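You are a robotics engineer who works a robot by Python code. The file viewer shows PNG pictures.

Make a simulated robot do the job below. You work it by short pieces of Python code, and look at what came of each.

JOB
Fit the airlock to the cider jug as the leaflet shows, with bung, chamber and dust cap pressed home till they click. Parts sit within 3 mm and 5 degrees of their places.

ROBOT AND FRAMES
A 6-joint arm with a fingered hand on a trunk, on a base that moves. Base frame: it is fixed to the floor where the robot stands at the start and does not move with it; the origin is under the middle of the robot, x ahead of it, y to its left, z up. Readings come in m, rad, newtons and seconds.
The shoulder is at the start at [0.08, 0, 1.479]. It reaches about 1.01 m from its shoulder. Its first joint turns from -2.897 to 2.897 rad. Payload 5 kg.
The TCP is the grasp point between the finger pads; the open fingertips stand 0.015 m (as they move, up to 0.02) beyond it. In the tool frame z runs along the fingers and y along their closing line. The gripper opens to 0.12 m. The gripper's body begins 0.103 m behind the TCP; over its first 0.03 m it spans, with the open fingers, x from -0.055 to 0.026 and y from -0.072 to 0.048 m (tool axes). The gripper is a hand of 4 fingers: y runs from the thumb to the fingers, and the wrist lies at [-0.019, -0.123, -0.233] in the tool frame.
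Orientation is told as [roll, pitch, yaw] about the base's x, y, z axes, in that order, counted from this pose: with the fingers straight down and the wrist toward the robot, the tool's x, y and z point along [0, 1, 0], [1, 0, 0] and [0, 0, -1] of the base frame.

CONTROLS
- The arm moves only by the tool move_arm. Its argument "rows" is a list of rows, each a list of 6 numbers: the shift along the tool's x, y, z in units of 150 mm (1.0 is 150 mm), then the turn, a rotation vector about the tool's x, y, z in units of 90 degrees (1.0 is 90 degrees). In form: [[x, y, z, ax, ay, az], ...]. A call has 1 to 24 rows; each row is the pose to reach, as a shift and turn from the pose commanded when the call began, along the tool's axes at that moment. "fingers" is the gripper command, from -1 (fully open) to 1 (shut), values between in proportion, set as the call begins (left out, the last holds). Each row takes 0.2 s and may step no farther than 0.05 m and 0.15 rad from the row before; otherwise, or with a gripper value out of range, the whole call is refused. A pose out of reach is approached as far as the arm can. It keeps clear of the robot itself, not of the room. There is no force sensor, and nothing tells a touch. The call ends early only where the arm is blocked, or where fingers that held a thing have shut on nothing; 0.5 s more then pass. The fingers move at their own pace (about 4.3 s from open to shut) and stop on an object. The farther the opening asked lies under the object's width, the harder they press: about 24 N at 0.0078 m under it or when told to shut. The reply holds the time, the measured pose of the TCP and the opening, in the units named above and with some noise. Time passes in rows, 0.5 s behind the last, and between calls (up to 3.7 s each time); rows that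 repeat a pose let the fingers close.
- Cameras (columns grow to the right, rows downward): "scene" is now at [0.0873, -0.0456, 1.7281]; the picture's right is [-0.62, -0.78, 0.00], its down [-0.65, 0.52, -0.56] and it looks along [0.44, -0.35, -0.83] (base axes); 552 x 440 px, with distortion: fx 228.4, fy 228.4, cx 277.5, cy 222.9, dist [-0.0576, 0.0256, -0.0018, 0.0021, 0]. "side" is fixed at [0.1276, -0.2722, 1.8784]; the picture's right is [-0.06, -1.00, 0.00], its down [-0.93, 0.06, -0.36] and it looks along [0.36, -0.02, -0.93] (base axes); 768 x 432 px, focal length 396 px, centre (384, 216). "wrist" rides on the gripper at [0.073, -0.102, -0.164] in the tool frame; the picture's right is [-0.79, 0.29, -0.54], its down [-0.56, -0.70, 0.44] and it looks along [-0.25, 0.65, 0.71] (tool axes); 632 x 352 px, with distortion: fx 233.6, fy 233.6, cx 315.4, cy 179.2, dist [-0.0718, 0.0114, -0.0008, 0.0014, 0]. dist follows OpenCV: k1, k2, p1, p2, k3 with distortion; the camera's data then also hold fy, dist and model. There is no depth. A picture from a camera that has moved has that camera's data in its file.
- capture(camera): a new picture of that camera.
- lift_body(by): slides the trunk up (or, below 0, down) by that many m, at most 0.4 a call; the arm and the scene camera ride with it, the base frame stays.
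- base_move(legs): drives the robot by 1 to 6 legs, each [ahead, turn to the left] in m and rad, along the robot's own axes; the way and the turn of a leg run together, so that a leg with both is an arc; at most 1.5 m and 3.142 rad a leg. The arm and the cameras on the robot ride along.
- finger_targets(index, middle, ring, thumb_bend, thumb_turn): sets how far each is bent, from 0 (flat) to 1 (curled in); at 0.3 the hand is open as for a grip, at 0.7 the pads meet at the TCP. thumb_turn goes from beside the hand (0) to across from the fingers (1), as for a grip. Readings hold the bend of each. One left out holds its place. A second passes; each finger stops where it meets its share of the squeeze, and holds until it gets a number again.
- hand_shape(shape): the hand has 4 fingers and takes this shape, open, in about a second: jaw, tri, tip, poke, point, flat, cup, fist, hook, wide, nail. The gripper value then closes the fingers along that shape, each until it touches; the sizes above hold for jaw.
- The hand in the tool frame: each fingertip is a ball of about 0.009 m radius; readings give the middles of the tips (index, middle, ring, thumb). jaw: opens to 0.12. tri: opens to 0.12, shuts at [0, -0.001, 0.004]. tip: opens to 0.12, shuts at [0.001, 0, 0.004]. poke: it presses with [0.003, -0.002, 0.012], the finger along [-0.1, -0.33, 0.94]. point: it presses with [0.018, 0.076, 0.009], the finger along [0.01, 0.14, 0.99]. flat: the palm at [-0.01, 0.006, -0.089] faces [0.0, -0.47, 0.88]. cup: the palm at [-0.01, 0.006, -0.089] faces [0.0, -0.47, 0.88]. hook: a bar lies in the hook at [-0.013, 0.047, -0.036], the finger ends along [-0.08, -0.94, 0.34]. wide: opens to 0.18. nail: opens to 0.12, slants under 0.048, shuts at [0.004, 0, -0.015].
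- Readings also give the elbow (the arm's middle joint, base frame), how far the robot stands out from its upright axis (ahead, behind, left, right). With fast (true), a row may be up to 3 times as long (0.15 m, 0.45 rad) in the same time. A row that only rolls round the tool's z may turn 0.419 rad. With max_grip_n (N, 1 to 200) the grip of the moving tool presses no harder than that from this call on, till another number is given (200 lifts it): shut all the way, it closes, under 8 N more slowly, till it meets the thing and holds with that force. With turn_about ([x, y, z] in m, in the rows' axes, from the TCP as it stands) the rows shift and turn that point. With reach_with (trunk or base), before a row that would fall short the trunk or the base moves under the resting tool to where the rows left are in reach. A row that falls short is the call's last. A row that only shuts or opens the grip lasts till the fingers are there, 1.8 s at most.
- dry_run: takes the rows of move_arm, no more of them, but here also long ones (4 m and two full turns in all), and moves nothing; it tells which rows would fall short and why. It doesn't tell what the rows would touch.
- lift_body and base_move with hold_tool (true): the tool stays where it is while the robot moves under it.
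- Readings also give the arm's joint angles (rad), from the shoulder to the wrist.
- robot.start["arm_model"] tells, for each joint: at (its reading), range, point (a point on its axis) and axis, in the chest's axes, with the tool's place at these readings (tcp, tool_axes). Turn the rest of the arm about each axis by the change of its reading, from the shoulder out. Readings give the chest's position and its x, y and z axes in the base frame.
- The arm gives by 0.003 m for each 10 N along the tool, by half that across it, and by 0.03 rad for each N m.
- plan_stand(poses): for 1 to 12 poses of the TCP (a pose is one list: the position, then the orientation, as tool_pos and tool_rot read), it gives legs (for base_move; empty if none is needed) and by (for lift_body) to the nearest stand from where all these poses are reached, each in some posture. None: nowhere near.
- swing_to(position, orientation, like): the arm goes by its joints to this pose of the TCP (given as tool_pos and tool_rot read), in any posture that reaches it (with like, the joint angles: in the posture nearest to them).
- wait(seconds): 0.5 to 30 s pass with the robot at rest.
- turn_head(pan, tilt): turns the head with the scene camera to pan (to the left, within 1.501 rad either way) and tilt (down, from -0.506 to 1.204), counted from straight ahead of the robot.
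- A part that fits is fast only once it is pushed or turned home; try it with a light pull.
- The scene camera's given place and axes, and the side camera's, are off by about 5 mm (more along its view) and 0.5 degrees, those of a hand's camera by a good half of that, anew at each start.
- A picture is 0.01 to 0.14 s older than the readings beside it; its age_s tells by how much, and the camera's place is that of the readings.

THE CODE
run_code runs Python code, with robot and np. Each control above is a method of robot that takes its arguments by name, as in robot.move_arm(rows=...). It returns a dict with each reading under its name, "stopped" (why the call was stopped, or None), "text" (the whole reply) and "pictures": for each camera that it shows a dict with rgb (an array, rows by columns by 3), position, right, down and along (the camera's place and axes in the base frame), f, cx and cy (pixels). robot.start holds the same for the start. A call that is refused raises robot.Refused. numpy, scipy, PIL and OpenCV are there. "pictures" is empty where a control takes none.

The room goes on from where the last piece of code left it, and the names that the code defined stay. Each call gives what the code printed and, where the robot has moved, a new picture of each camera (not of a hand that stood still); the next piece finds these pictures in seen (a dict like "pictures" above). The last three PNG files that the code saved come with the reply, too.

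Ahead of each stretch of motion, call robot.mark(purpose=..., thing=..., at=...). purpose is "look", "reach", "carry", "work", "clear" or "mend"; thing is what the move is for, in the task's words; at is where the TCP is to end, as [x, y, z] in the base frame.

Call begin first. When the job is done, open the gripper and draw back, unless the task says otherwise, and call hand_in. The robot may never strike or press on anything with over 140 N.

Request:
begin()

```text
The code runs in /workdir/runs/start0.
clock: 0.0
tool_pos: [0.7144, -0.0281, 1.2113]
tool_rot: [0.001, 0.002, 0.001]
gripper_width: 0.1196
shape: jaw
bend: [0.3, 0.3, 0.3, 0.3, 0.97]
fingertips: [[0.0077, 0.0678, 0.0032], [-0.0146, 0.0689, 0.0049], [-0.0354, 0.0692, -0.0001], [0.0001, -0.0699, 0.0019]]
joint angles: [0.093, 0.684, 0.0, 1.848, 0.059, -1.887, -0.056]
elbow: [0.3676, -0.0295, 1.1893]
trunk travel left (down, up): [-0.758, 0.082]
robot x, y, heading: [0.0025, 0.0014, 0.002]
stands out: [0.806, 0.296, 0.338, 0.338]
chest position: [0.0, 0.0001, 1.4795]
chest axes: [[1.0, 0.0, -0.0001], [0.0, 1.0, 0.0], [0.0001, 0.0, 1.0]]
head pan, tilt: [-0.674, 0.977]
at 0 s; pictures: scene, wrist, side
```

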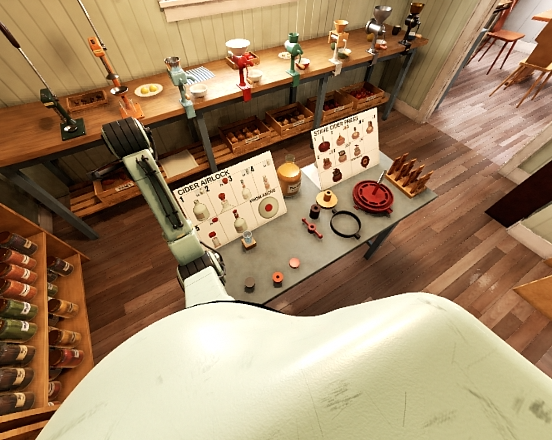

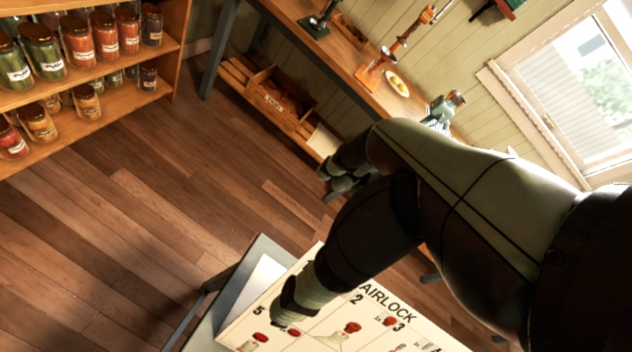

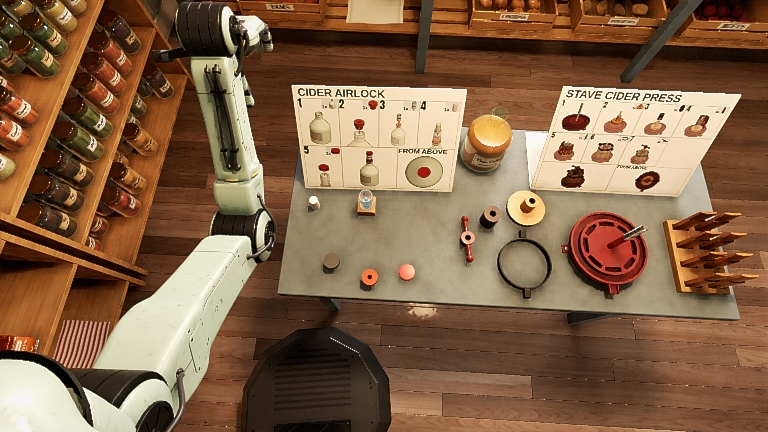

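```python
from PIL import Image
import cv2
print(robot.start.keys())
print(robot.start['arm_model'])
P=robot.start['pictures']
for k,v in P.items():
    print(k,{a:b for a,b in v.items() if a!='rgb'})
def crop(p,box,s,name):
    im=Image.fromarray(p['rgb']).crop(box); im=im.resize((im.width*s,im.height*s),Image.BICUBIC); im.save(name)
crop(P['side'],(285,75,475,200),7,'a.png')
crop(P['side'],(275,170,465,310),7,'b.png')
crop(P['scene'],(160,140,320,310),6,'c.png')
```

```text
dict_keys(['stopped', 'text', 'clock', 'tool_pos', 'tool_rot', 'gripper_width', 'shape', 'bend', 'fingertips', 'joint angles', 'elbow', 'trunk travel left (down, up)', 'robot x, y, heading', 'stands out', 'chest position', 'chest axes', 'head pan, tilt', 'pictures', 'arm_model'])
{'at': [0.09285, 0.68399, 0.0, 1.84761, 0.05864, -1.8874, -0.05585], 'range': [[-2.86234, 2.86234], [-1.15192, 2.16421], [0.0, 0.0], [0.03491, 2.56563], [-2.86234, 2.86234], [-2.00713, 2.00713], [-3.00197, 3.00197]], 'point': [[0.0798, 0.0, 0.1051], [0.0798, 0.0, 0.0001], [0.1567, -0.0071, -0.0946], [0.3659, -0.0266, -0.291], [0.4595, -0.0353, -0.224], [0.5913, -0.0476, -0.0345], [0.6335, -0.0476, -0.0904]], 'axis': [[0.0001, 0.0, -1.0], [-0.0927, -0.9957, 0.0], [0.0, 0.0, 0.0], [-0.0927, -0.9957, 0.0], [0.5703, -0.0531, 0.8197], [-0.0447, -0.9984, -0.0336], [0.6019, 0.0, -0.7986]], 'slides': [False, False, False, False, False, False, False], 'tcp': [0.7143, -0.0282, -0.2675], 'tool_axes': [[0.0001, 1.0, 0.0], [1.0, -0.0001, 0.0001], [0.0001, 0.0, -1.0]]}
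scene {'position': array([ 0.0873, -0.0456,  1.7281]), 'right': array([-6.241e-01, -7.813e-01,  1.000e-04]), 'down': array([-0.6481,  0.5177, -0.5586]), 'along': array([ 0.4364, -0.3487, -0.8295]), 'f': 228.4, 'cx': 277.5, 'cy': 222.9, 'fy': 228.4, 'dist': array([-0.0576,  0.0256, -0.0018,  0.0021,  0.    ]), 'model': 'radial', 'age_s': 0.088}
wrist {'position': array([0.6127, 0.0464, 1.3741]), 'right': array([ 0.2874, -0.7892,  0.5427]), 'down': array([-0.701 , -0.5593, -0.4424]), 'along': array([ 0.6528, -0.2533, -0.714 ]), 'f': 233.6, 'cx': 315.4, 'cy': 179.2, 'fy': 233.6, 'dist': array([-0.0718,  0.0114, -0.0008,  0.0014,  0.    ]), 'model': 'radial', 'age_s': 0.106}
side {'position': array([ 0.1276, -0.2722,  1.8784]), 'right': array([-0.0632, -0.998 ,  0.    ]), 'down': array([-0.9326,  0.0591, -0.356 ]), 'along': array([ 0.3553, -0.0225, -0.9345]), 'f': 396.5, 'cx': 384.0, 'cy': 216.0, 'age_s': 0.085}
at 0 s; pictures: a.png, b.png, c.png
```

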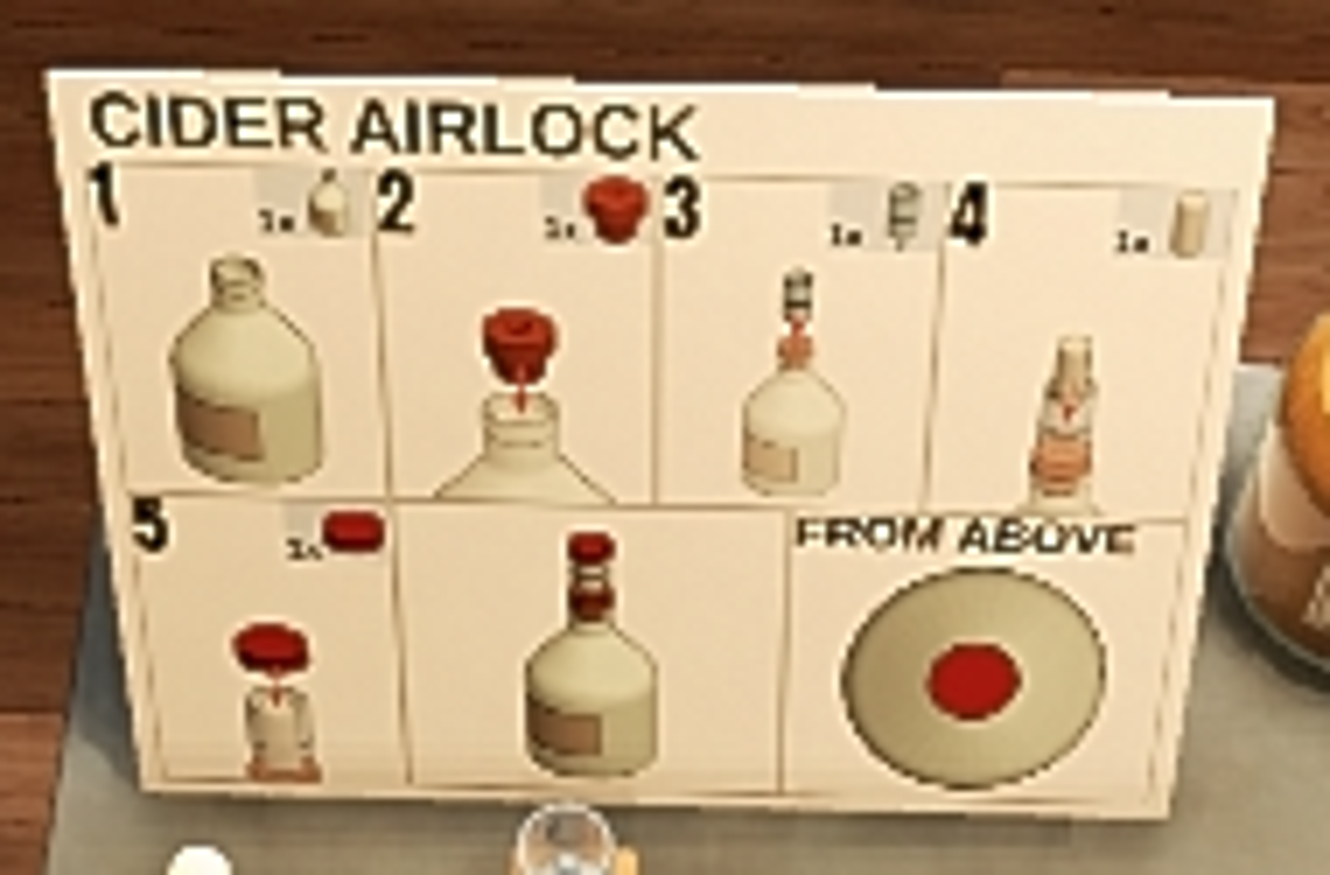

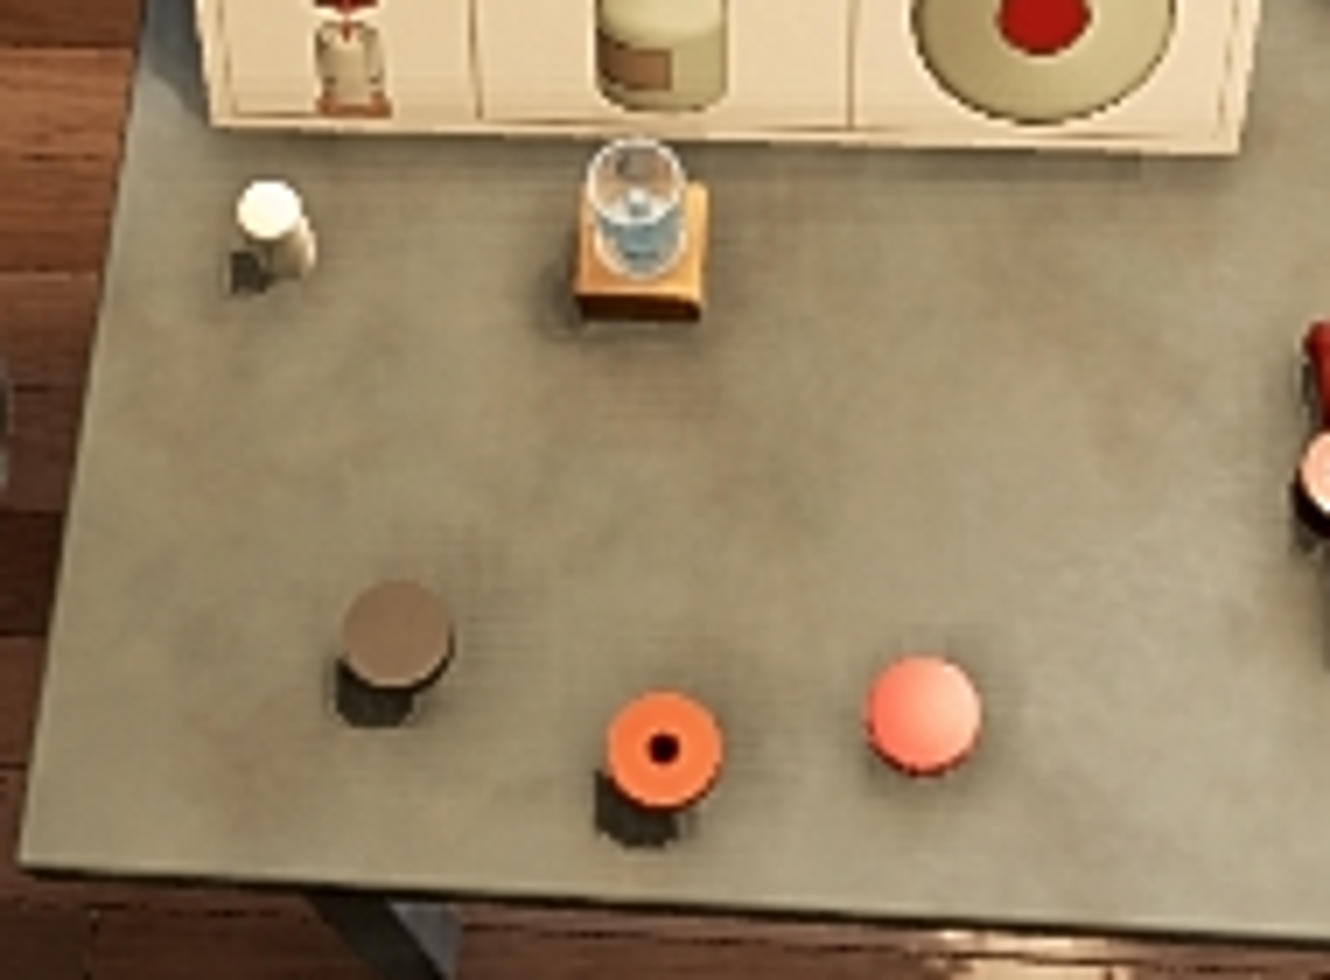

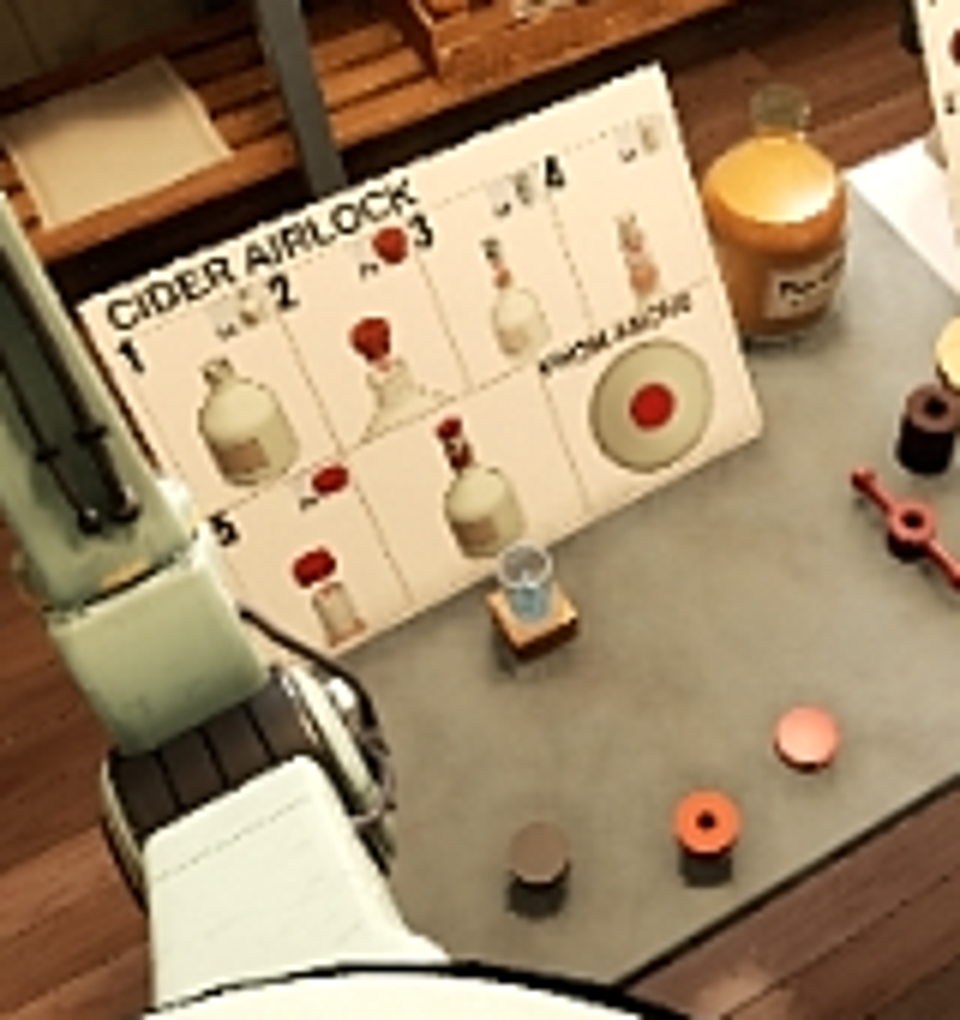

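```python
def cap(cam,n=1):
    ims=[];ps=[]
    for i in range(n):
        r=robot.capture(camera=cam); p=r['pictures'][cam]; ims.append(p['rgb'].astype(float)); ps.append(p)
    q=dict(p); q['rgb']=np.clip(np.mean(ims,0).round(),0,255).astype(np.uint8); q['rgbf']=np.mean(ims,0)
    for k in ['position','right','down','along']:
        q[k]=np.mean([pp[k] for pp in ps],0)
    q['r']={k:v for k,v in r.items() if k!='pictures'}
    return q
def ray(p,u,v):
    if 'dist' in p and p['dist'] is not None:
        K=np.array([[p['f'],0,p['cx']],[0,p.get('fy',p['f']),p['cy']],[0,0,1]])
        x,y=cv2.undistortPointsIter(np.array([[[u,v]]],float),K,np.array(p['dist']),None,None,(3,50,1e-10))[0,0]
    else:
        x,y=(u-p['cx'])/p['f'],(v-p['cy'])/p['f']
    d=x*np.array(p['right'])+y*np.array(p['down'])+np.array(p['along'])
    return np.array(p['position']),d/np.linalg.norm(d)
def proj(p,X):
    X=np.atleast_2d(X)-p['position']
    z=X@p['along'];x=X@p['right']/z;y=X@p['down']/z
    if 'dist' in p and p['dist'] is not None:
        k1,k2,p1,p2,k3=p['dist'];r2=x*x+y*y;c=1+k1*r2+k2*r2*r2+k3*r2**3
        x,y=x*c+2*p1*x*y+p2*(r2+2*x*x),y*c+p1*(r2+2*y*y)+2*p2*x*y
    return np.stack([p['cx']+p['f']*x,p['cy']+p.get('fy',p['f'])*y],-1)
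def tri(obs):
    A=np.zeros((3,3));b=np.zeros(3);rs=[ray(*o) for o in obs]
    for o,d in rs:
        M=np.eye(3)-np.outer(d,d);A+=M;b+=M@o
    X=np.linalg.solve(A,b)
    return X,[float(np.linalg.norm(np.cross(X-o,d))) for o,d in rs]
def onz(p,u,v,z):
    o,d=ray(p,u,v);return o+d*(z-o[2])/d[2]
S0=cap('side',8);C0=cap('scene',8)
print(S0['r']['text'])
crop(S0,(440,90,560,200),9,'a.png')
crop(S0,(295,180,425,300),9,'b.png')
crop(C0,(260,140,330,210),14,'c.png')
```

```text
taken
at 0 s; pictures: a.png, b.png, c.png
```

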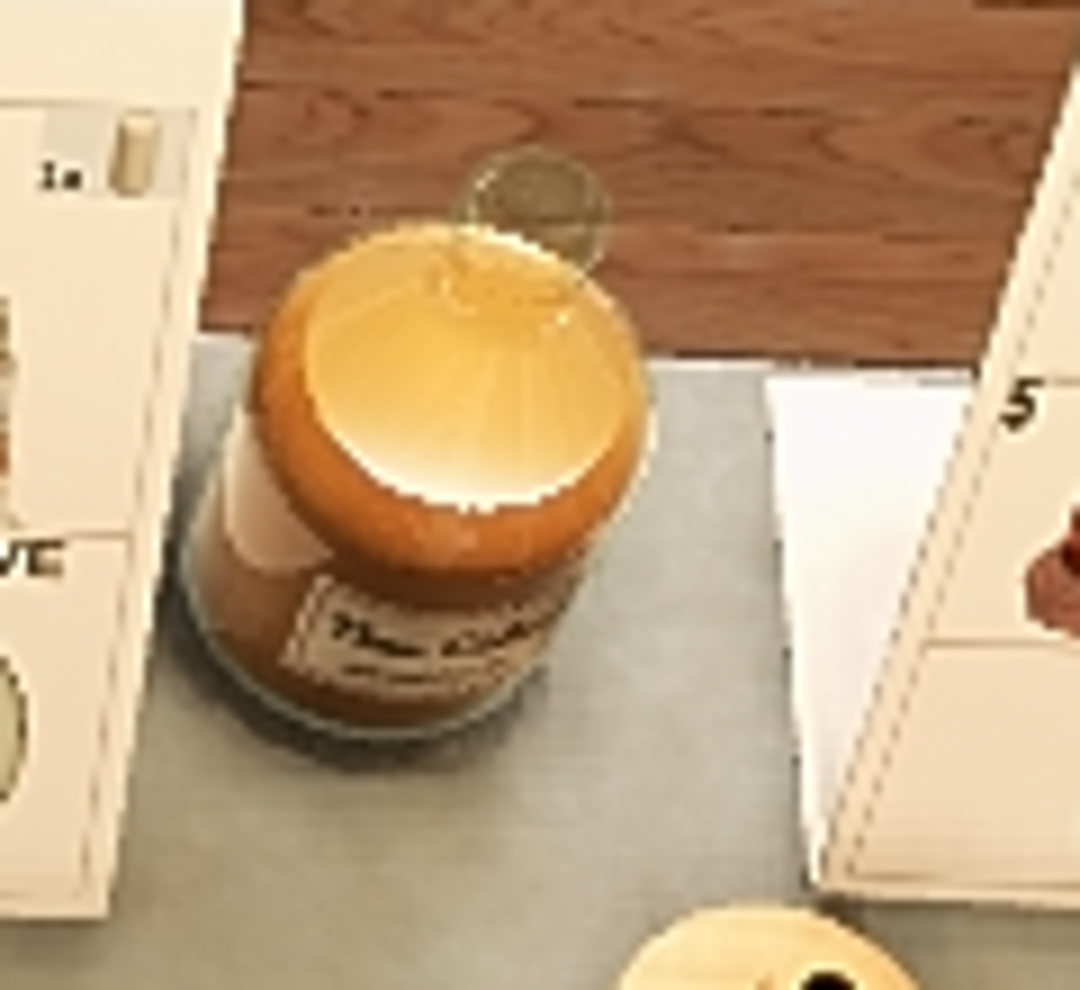

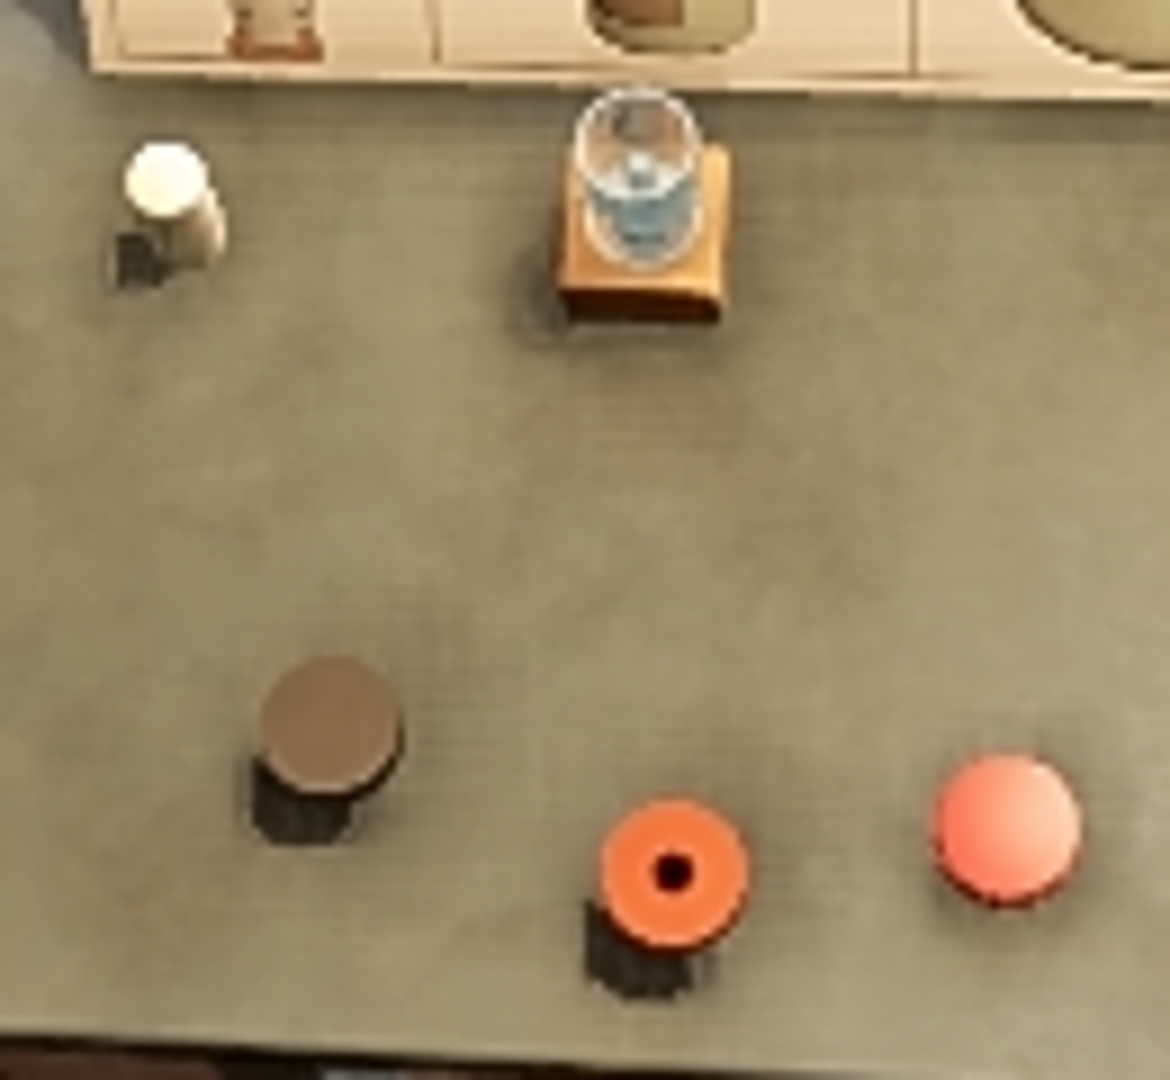

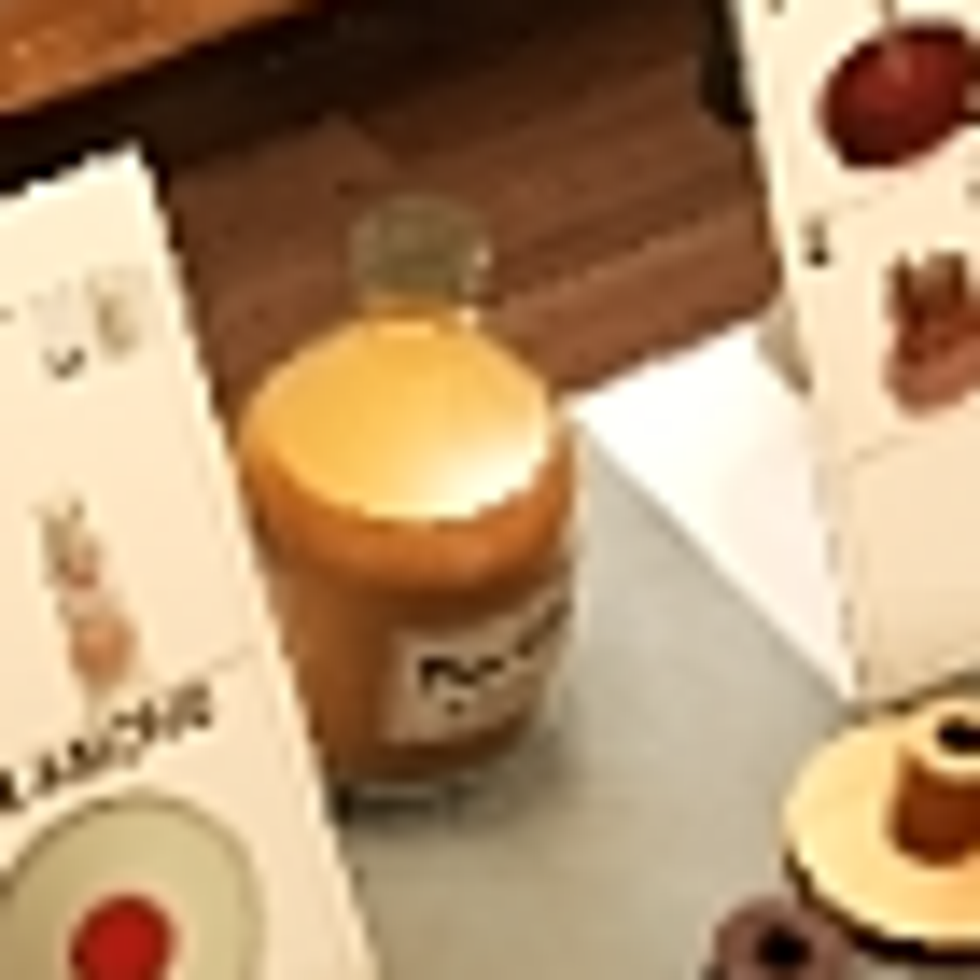

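```python
def cs(x,y,x0,y0,s): return (x0+x/s,y0+y/s)
pairs={
'bung':(cs(673,872,295,180,9),cs(707,821,160,140,6)),
'solid':(cs(330,725,295,180,9),cs(539,853,160,140,6)),
'cap':(cs(1008,825,295,180,9),cs(807,735,160,140,6)),
'chtop':(cs(637,143,295,180,9),cs(524,564,160,140,6)),
'jugtop':(cs(538,207,440,90,9),cs(420,243,260,140,14)),
'leafTR':(cs(1275,100,285,75,7),cs(657,62,160,140,6)),
'leafBR':(cs(1168,820,285,75,7),cs(762,436,160,140,6)),
'standFR':(cs(722,292,295,180,9),cs(578,614,160,140,6)),
'standFL':(cs(560,287,295,180,9),cs(520,646,160,140,6)),
'leaf2BL':(cs(820,890,440,90,9),cs(850,705,260,140,14)),
'leaf2foot':(cs(765,378,440,90,9),cs(572,412,260,140,14)),
'spacer':((492,213),cs(783,948,260,140,14)),
}
for k,(a,b) in pairs.items():
    X,e=tri([(S0,*a),(C0,*b)]);print(k,X.round(4),np.round(e,4))
```

```text
bung [ 0.3454 -0.2501  0.8583] [0.0033 0.0033]
solid [ 0.3979 -0.151   0.852 ] [0.0023 0.0023]
cap [ 0.3572 -0.3493  0.8381] [0.0036 0.0036]
chtop [ 0.5482 -0.2519  0.9224] [0.0024 0.0024]
jugtop [ 0.6981 -0.6007  1.041 ] [0.0049 0.0049]
leafTR [ 0.725  -0.5085  1.1078] [0.0032 0.0032]
leafBR [ 0.5879 -0.5015  0.8196] [0.0041 0.0041]
standFR [ 0.5236 -0.2741  0.8617] [0.0025 0.0025]
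standFL [ 0.5258 -0.2252  0.8672] [0.0029 0.0029]
leaf2BL [ 0.5826 -0.7309  0.8272] [0.0019 0.0019]
leaf2foot [ 0.7614 -0.7445  0.8403] [0.0065 0.0065]
spacer [ 0.4844 -0.5829  0.8999] [0.0055 0.0055]
at 0 s; pictures: none, as the robot has not moved
```

```python
from scipy.spatial.transform import Rotation as Rot
from scipy.optimize import least_squares
AM=robot.start['arm_model']
R0=np.array([[0,1,0],[1,0,0],[0,0,-1.]]).T
def rpy2R(r): return Rot.from_euler('xyz',r).as_matrix()@R0
def R2rpy(R): return Rot.from_matrix(R@R0.T).as_euler('xyz')
def fk(q):
    T=np.eye(4);pts=[]
    for i in range(7):
        a=np.array(AM['axis'][i]);p=np.array(AM['point'][i])
        pts.append(T[:3,:3]@p+T[:3,3])
        if np.linalg.norm(a)<.5: continue
        R=Rot.from_rotvec(a/np.linalg.norm(a)*(q[i]-AM['at'][i])).as_matrix()
        M=np.eye(4);M[:3,:3]=R;M[:3,3]=p-R@p;T=T@M
    return T[:3,:3]@np.array(AM['tcp'])+T[:3,3],T[:3,:3]@np.array(AM['tool_axes']).T,np.array(pts)
def ik(pos,rpy,base=(0,0,0),cz=1.4795,q0=None):
    Rb=Rot.from_euler('z',base[2]).as_matrix();c=np.array([base[0],base[1],cz])
    pc=Rb.T@(np.array(pos)-c);Rc=Rb.T@rpy2R(rpy)
    q0=np.array(AM['at'] if q0 is None else q0);idx=[0,1,3,4,5,6]
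    lo=np.array(AM['range'])[idx,0];hi=np.array(AM['range'])[idx,1]
    def f(x):
        q=np.zeros(7);q[idx]=x;p,R,_=fk(q)
        return np.r_[p-pc,0.2*Rot.from_matrix(R@Rc.T).as_rotvec()]
    s=least_squares(f,q0[idx],bounds=(lo,hi));q=np.zeros(7);q[idx]=s.x
    return q,np.linalg.norm(s.fun),(Rb@fk(q)[2].T).T+c
poses=[[0.345,-0.25,0.85,0,0,-0.5],[0.548,-0.252,0.9,0,0,-0.5],[0.55,-0.11,0.86,0,0,-0.5],[0.357,-0.35,0.835,0,0,-0.5],[0.70,-0.6,1.04,0,0,-0.6],[0.7,-0.6,1.2,0,0,-0.6]]
print(robot.plan_stand(poses=poses))
for p in poses:
    q,e,pts=ik(p[:3],p[3:]);print(p,q.round(2),round(e,4),pts[3].round(3))
for n,uv,z in [('FL',(278,293),.82),('FR',(739,318),.82),('BL',(297,130),.82),('BR',(690,140),.82),('leg1',(335,310),0),('leg2',(572,320),0),('base',(315,328),.25),('baseR',(390,400),.25),('baseL',(243,400),.25),('shelf',(187,77),0),('shelf',(130,290),0)]:
    print(n,onz(S0,*uv,z).round(3))
crop(S0,(0,0,768,432),2,'a.png');crop(C0,(0,0,552,440),2,'b.png')
```

```text
{'stopped': None, 'text': 'legs: [[0.0, -1.374], [0.3824, 0.0], [0.0, 1.112]]\nby: 0.0', 'legs': [[0.0, -1.374], [0.3824, 0.0], [0.0, 1.112]], 'by': 0.0, 'pictures': {}}
[0.345, -0.25, 0.85, 0, 0, -0.5] [ 0.95 -0.31  0.    2.    0.3  -1.12 -0.5 ] 0.0 [0.03  0.071 1.08 ]
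[0.548, -0.252, 0.9, 0, 0, -0.5] [ 0.54  0.08  0.    1.77  0.03 -1.2  -0.04] 0.0 [ 0.141 -0.037  1.077]
[0.55, -0.11, 0.86, 0, 0, -0.5] [ 0.19 -0.05  0.    1.8  -0.2  -1.13  0.34] 0.0 [ 0.098 -0.003  1.071]
[0.357, -0.35, 0.835, 0, 0, -0.5] [ 1.09 -0.08  0.    1.76  0.38 -1.15 -0.65] 0.0 [ 0.082 -0.004  1.071]
[0.7, -0.6, 1.04, 0, 0, -0.6] [ 0.82  1.19  0.    0.21  0.18 -0.72 -0.31] 0.0165 [ 0.348 -0.287  1.365]
[0.7, -0.6, 1.2, 0, 0, -0.6] [ 0.82  1.32  0.    0.41  0.15 -1.1  -0.25] 0.0 [ 0.355 -0.296  1.417]
FL [ 0.329 -0.002  0.82 ]
FR [ 0.188 -1.201  0.82 ]
BL [ 0.833 -0.045  0.82 ]
BR [ 0.721 -1.255  0.82 ]
leg1 [ 0.389 -0.06   0.   ]
leg2 [ 0.275 -1.15   0.   ]
base [ 0.289 -0.008  0.25 ]
baseR [ 0.011 -0.287  0.25 ]
baseL [0.046 0.261 0.25 ]
shelf [1.783 0.778 0.   ]
shelf [0.544 0.906 0.   ]
at 0 s; pictures: scene, wrist, side, a.png, b.png
```

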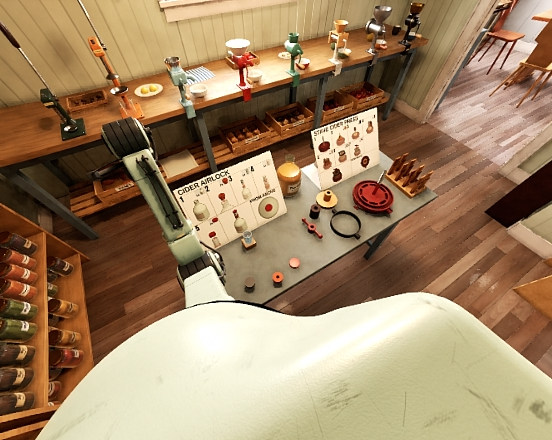

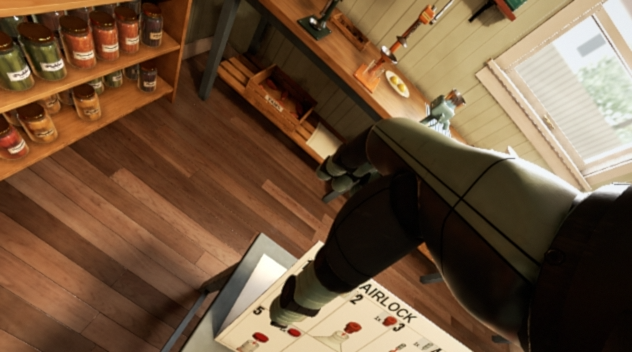

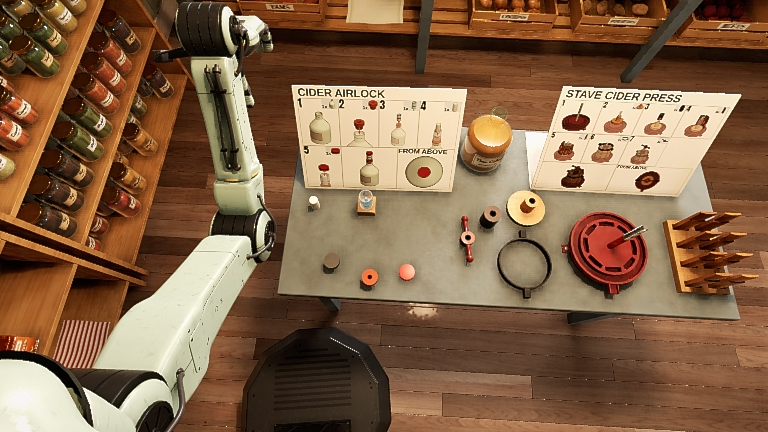

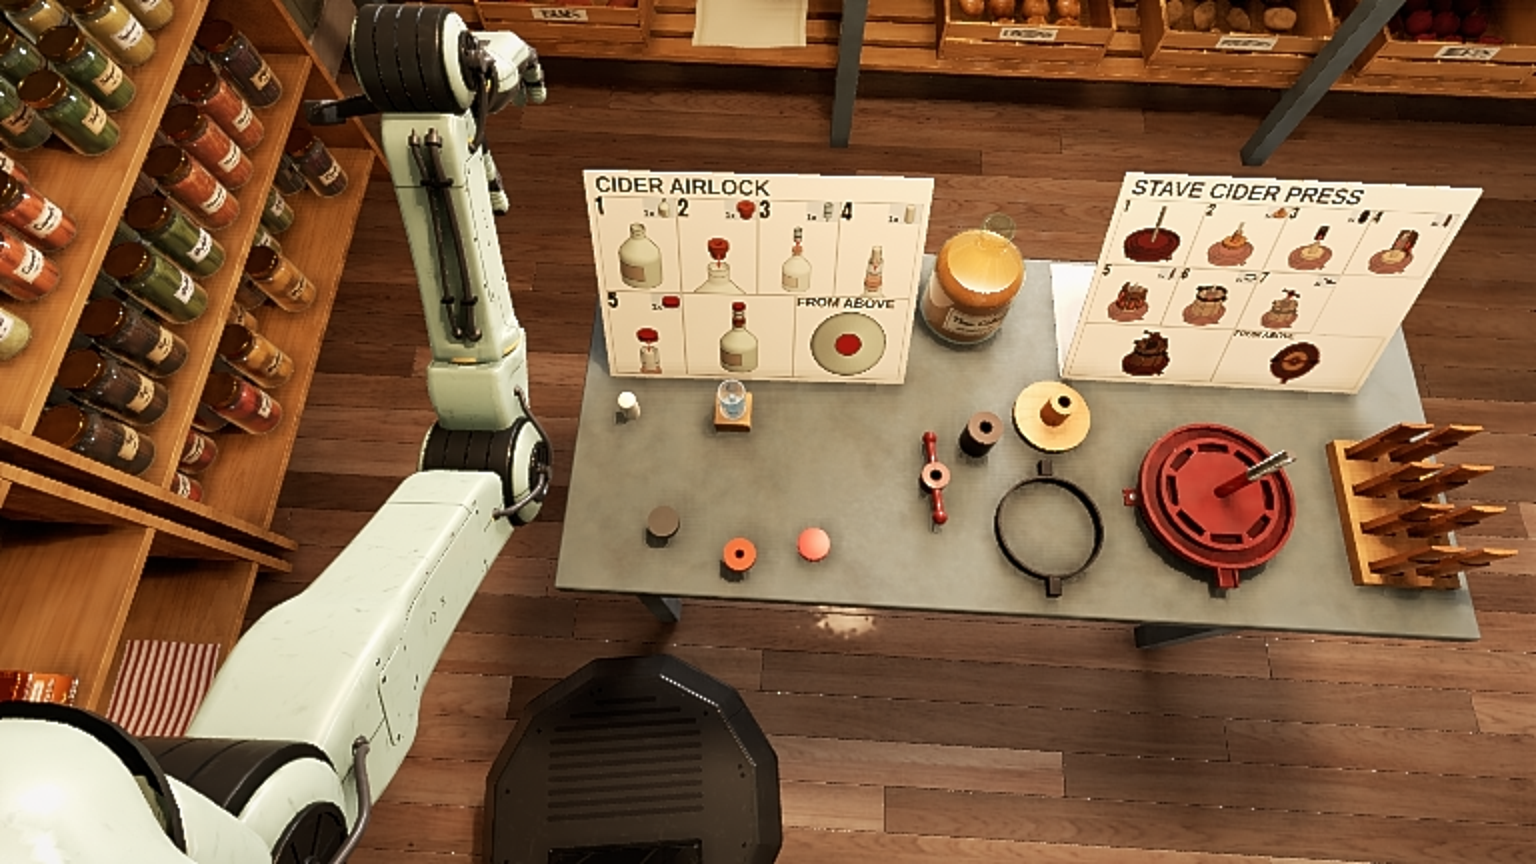

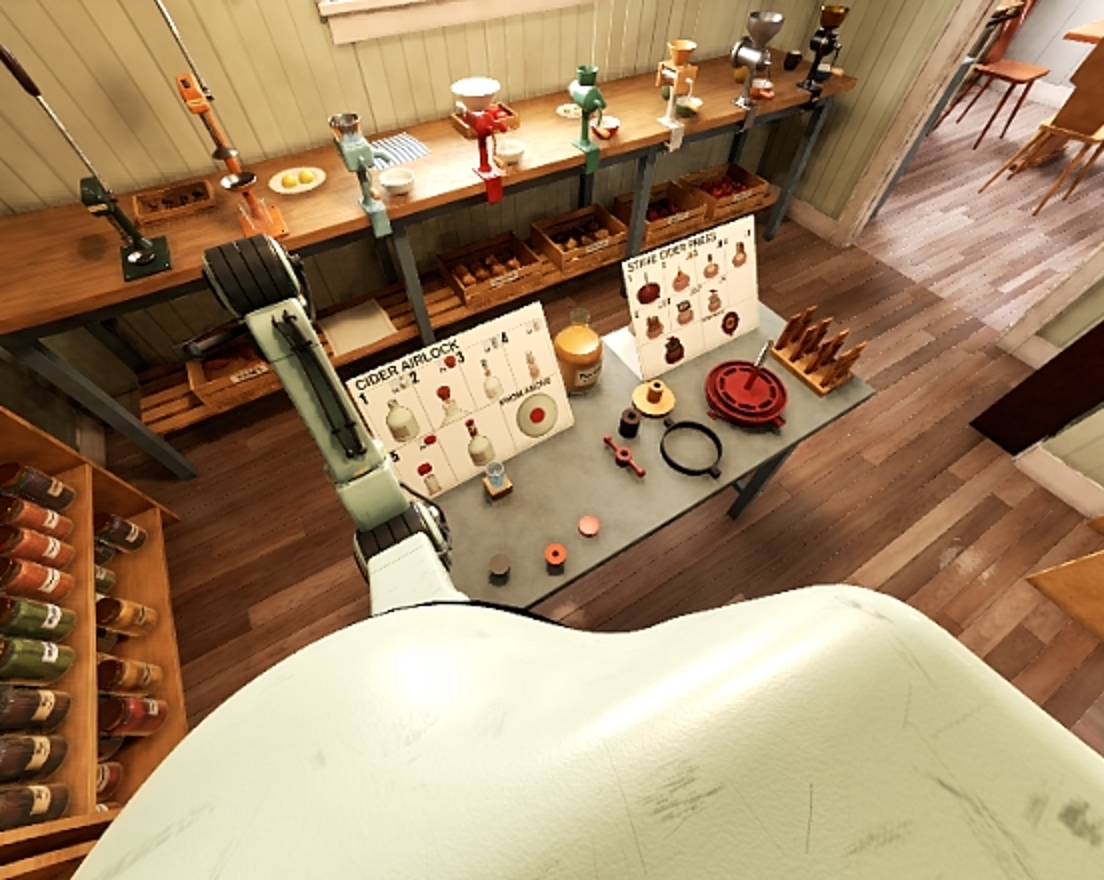

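```python
print(S0['r'].keys())
def rows_for(p0,Rs,poses):
    rows=[]
    for p,R in poses:
        rows.append(list(Rs.T@(np.array(p)-p0)/0.15)+list(Rot.from_matrix(Rs.T@R).as_rotvec()/(np.pi/2)))
    return [[float(x) for x in r] for r in rows]
p0=np.array([0.7143,-0.0282,1.212]);Rs=rpy2R([0,0,0])
def arc(s,t): return (s*np.sin(t)/t,s*(1-np.cos(t))/t,t)
base=arc(0.06,-0.8);print(base)
Rb=Rot.from_euler('z',base[2]).as_matrix()
for name,p,yaws in [('bung',[0.345,-0.25,0.84],[-0.6,-0.2,0.1,0.4,0.7]),('cap',[0.357,-0.35,0.83],[-0.6,-0.2,0.1,0.4]),('ch',[0.548,-0.252,0.89],[-0.4,0,0.4]),('fl',[0.55,-0.11,0.85],[-0.4,0,0.4]),('jug',[0.70,-0.6,1.04],[-0.7,-0.4,-0.1])]:
    for y in yaws:
        q,e,pts=ik(p,[0,0,y],base)
        pl=Rb.T@(np.array(p)-[base[0],base[1],0]);Rl=Rb.T@rpy2R([0,0,y])
        d=robot.dry_run(rows=rows_for(p0,Rs,[(pl+[0,0,0.12],Rl),(pl,Rl)]))
        print(name,y,q.round(2),round(e,4),(Rb.T@(pts[3]-[base[0],base[1],0])).round(3),d['text'].replace('\n',' | ')[:260])
```

```text
dict_keys(['stopped', 'text', 'taken'])
(np.float64(0.053801706817464205), np.float64(-0.022746996798962592), -0.8)
bung -0.6 [-0.04 -0.53  0.    2.11  0.12 -0.95 -0.2 ] 0.0 [-0.091 -0.007  1.108] would fall short: row 1, 2 (row 1: the arm would meet the robot's body; short by 0.069 m and 0.035 rad; no clear posture reaches the last pose from here; it does with the base -0.1 m ahead and 0.0 to the left; it does with the tool turned by [-0.105, 0.506, 0.
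bung -0.2 [ 0.18 -0.45  0.    2.07  0.48 -1.17 -0.87] 0.0 [-0.061  0.025  1.096] would fall short: row 1, 2 (row 1: the arm would meet the robot's body; short by 0.051 m and 0.07 rad; no clear posture reaches the last pose from here; it does with the base -0.1 m ahead and 0.0 to the left; it does with the tool turned by [-0.297, 0.436, 0.0
bung 0.1 [ 0.25 -0.37  0.    2.01  0.59 -1.39 -1.18] 0.0 [-0.026  0.027  1.086] would fall short: row 1, 2 (row 1: the arm would meet the robot's body; short by 0.018 m and 0.035 rad; the last pose is in reach with the trunk moved by -0.2 m; with reach_with the robot looks for a place from which the rows are in reach) | fingertips at the 
bung 0.4 [ 0.27 -0.27  0.    1.95  0.64 -1.59 -1.43] 0.0 [0.009 0.019 1.077] every row is in reach | fingertips at the last pose, as now bent (base frame): [[0.383, 0.117, 0.835], [0.404, 0.11, 0.834], [0.425, 0.102, 0.839], [0.341, -0.014, 0.837]]
bung 0.7 [ 0.24 -0.18  0.    1.87  0.65 -1.77 -1.64] 0.0 [0.044 0.009 1.072] would fall short: row 1 (row 1: joint 5 at its end (1 is at the shoulder); short by 0.054 m and 0.192 rad; another posture of the arm reaches the last pose; with reach_with the robot looks for a place from which the rows are in reach) | fingertips at the last 
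cap -0.6 [ 0.21 -0.31  0.    1.94  0.28 -1.05 -0.48] 0.0 [-0.005  0.018  1.08 ] would fall short: row 2 (row 2: the arm would meet the robot's body; short by 0.095 m and 0.0 rad; the last pose is in reach with the trunk moved by -0.1 m; with reach_with the robot looks for a place from which the rows are in reach) | fingertips at the last 
cap -0.2 [ 0.33 -0.22  0.    1.87  0.53 -1.28 -0.99] 0.0 [0.033 0.017 1.074] every row is in reach | fingertips at the last pose, as now bent (base frame): [[0.498, 0.035, 0.825], [0.511, 0.017, 0.824], [0.523, -0.001, 0.829], [0.389, -0.049, 0.827]]
cap 0.1 [ 0.37 -0.13  0.    1.79  0.62 -1.47 -1.28] 0.0 [0.066 0.005 1.071] every row is in reach | fingertips at the last pose, as now bent (base frame): [[0.482, 0.048, 0.825], [0.5, 0.035, 0.824], [0.517, 0.021, 0.829], [0.403, -0.065, 0.827]]
cap 0.4 [ 0.37 -0.04  0.    1.7   0.65 -1.64 -1.52] 0.0 [ 0.101 -0.008  1.071] every row is in reach | fingertips at the last pose, as now bent (base frame): [[0.463, 0.056, 0.825], [0.484, 0.049, 0.824], [0.505, 0.041, 0.829], [0.421, -0.075, 0.827]]
ch -0.4 [-0.38 -0.07  0.    1.91  0.01 -1.19 -0.02] 0.0 [0.089 0.004 1.071] every row is in reach | fingertips at the last pose, as now bent (base frame): [[0.568, 0.229, 0.885], [0.578, 0.209, 0.884], [0.586, 0.189, 0.889], [0.445, 0.168, 0.887]]
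ch 0 [-0.25 -0.02  0.    1.85  0.33 -1.28 -0.55] 0.0 [0.11  0.008 1.072] every row is in reach | fingertips at the last pose, as now bent (base frame): [[0.551, 0.249, 0.885], [0.567, 0.235, 0.884], [0.583, 0.219, 0.889], [0.461, 0.145, 0.887]]
ch 0.4 [-0.18  0.08  0.    1.74  0.54 -1.46 -0.98] 0.0 [0.149 0.013 1.077] every row is in reach | fingertips at the last pose, as now bent (base frame): [[0.526, 0.261, 0.885], [0.547, 0.254, 0.884], [0.567, 0.246, 0.889], [0.484, 0.131, 0.887]]
fl -0.4 [-0.8  -0.15  0.    1.87 -0.26 -1.13  0.44] 0.0 [ 0.064 -0.016  1.071] every row is in reach | fingertips at the last pose, as now bent (base frame): [[0.468, 0.329, 0.845], [0.477, 0.309, 0.844], [0.486, 0.289, 0.849], [0.345, 0.268, 0.847]]
fl 0 [-0.65 -0.14  0.    1.86  0.11 -1.08 -0.17] 0.0 [ 0.063 -0.012  1.071] every row is in reach | fingertips at the last pose, as now bent (base frame): [[0.45, 0.35, 0.845], [0.467, 0.335, 0.844], [0.482, 0.32, 0.849], [0.36, 0.246, 0.847]]
fl 0.4 [-0.52 -0.08  0.    1.8   0.41 -1.22 -0.72] 0.0 [0.085 0.003 1.071] every row is in reach | fingertips at the last pose, as now bent (base frame): [[0.426, 0.361, 0.845], [0.446, 0.354, 0.844], [0.467, 0.346, 0.849], [0.383, 0.231, 0.847]]
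jug -0.7 [-0.04  0.82  0.    0.98  0.04 -1.16 -0.06] 0.0 [0.405 0.015 1.231] every row is in reach | fingertips at the last pose, as now bent (base frame): [[0.931, 0.076, 1.035], [0.934, 0.054, 1.034], [0.937, 0.032, 1.039], [0.796, 0.055, 1.037]]
jug -0.4 [ 0.01  0.88  0.    0.88  0.26 -1.16 -0.44] 0.0 [ 0.417 -0.002  1.249] every row is in reach | fingertips at the last pose, as now bent (base frame): [[0.924, 0.095, 1.035], [0.933, 0.075, 1.034], [0.942, 0.055, 1.039], [0.801, 0.035, 1.037]]
jug -0.1 [ 0.05  0.99  0.    0.65  0.46 -1.17 -0.83] 0.0 [ 0.441 -0.017  1.289] every row is in reach | fingertips at the last pose, as now bent (base frame): [[0.911, 0.111, 1.035], [0.926, 0.095, 1.034], [0.94, 0.078, 1.039], [0.812, 0.017, 1.037]]
at 0 s; pictures: scene, wrist, side
```

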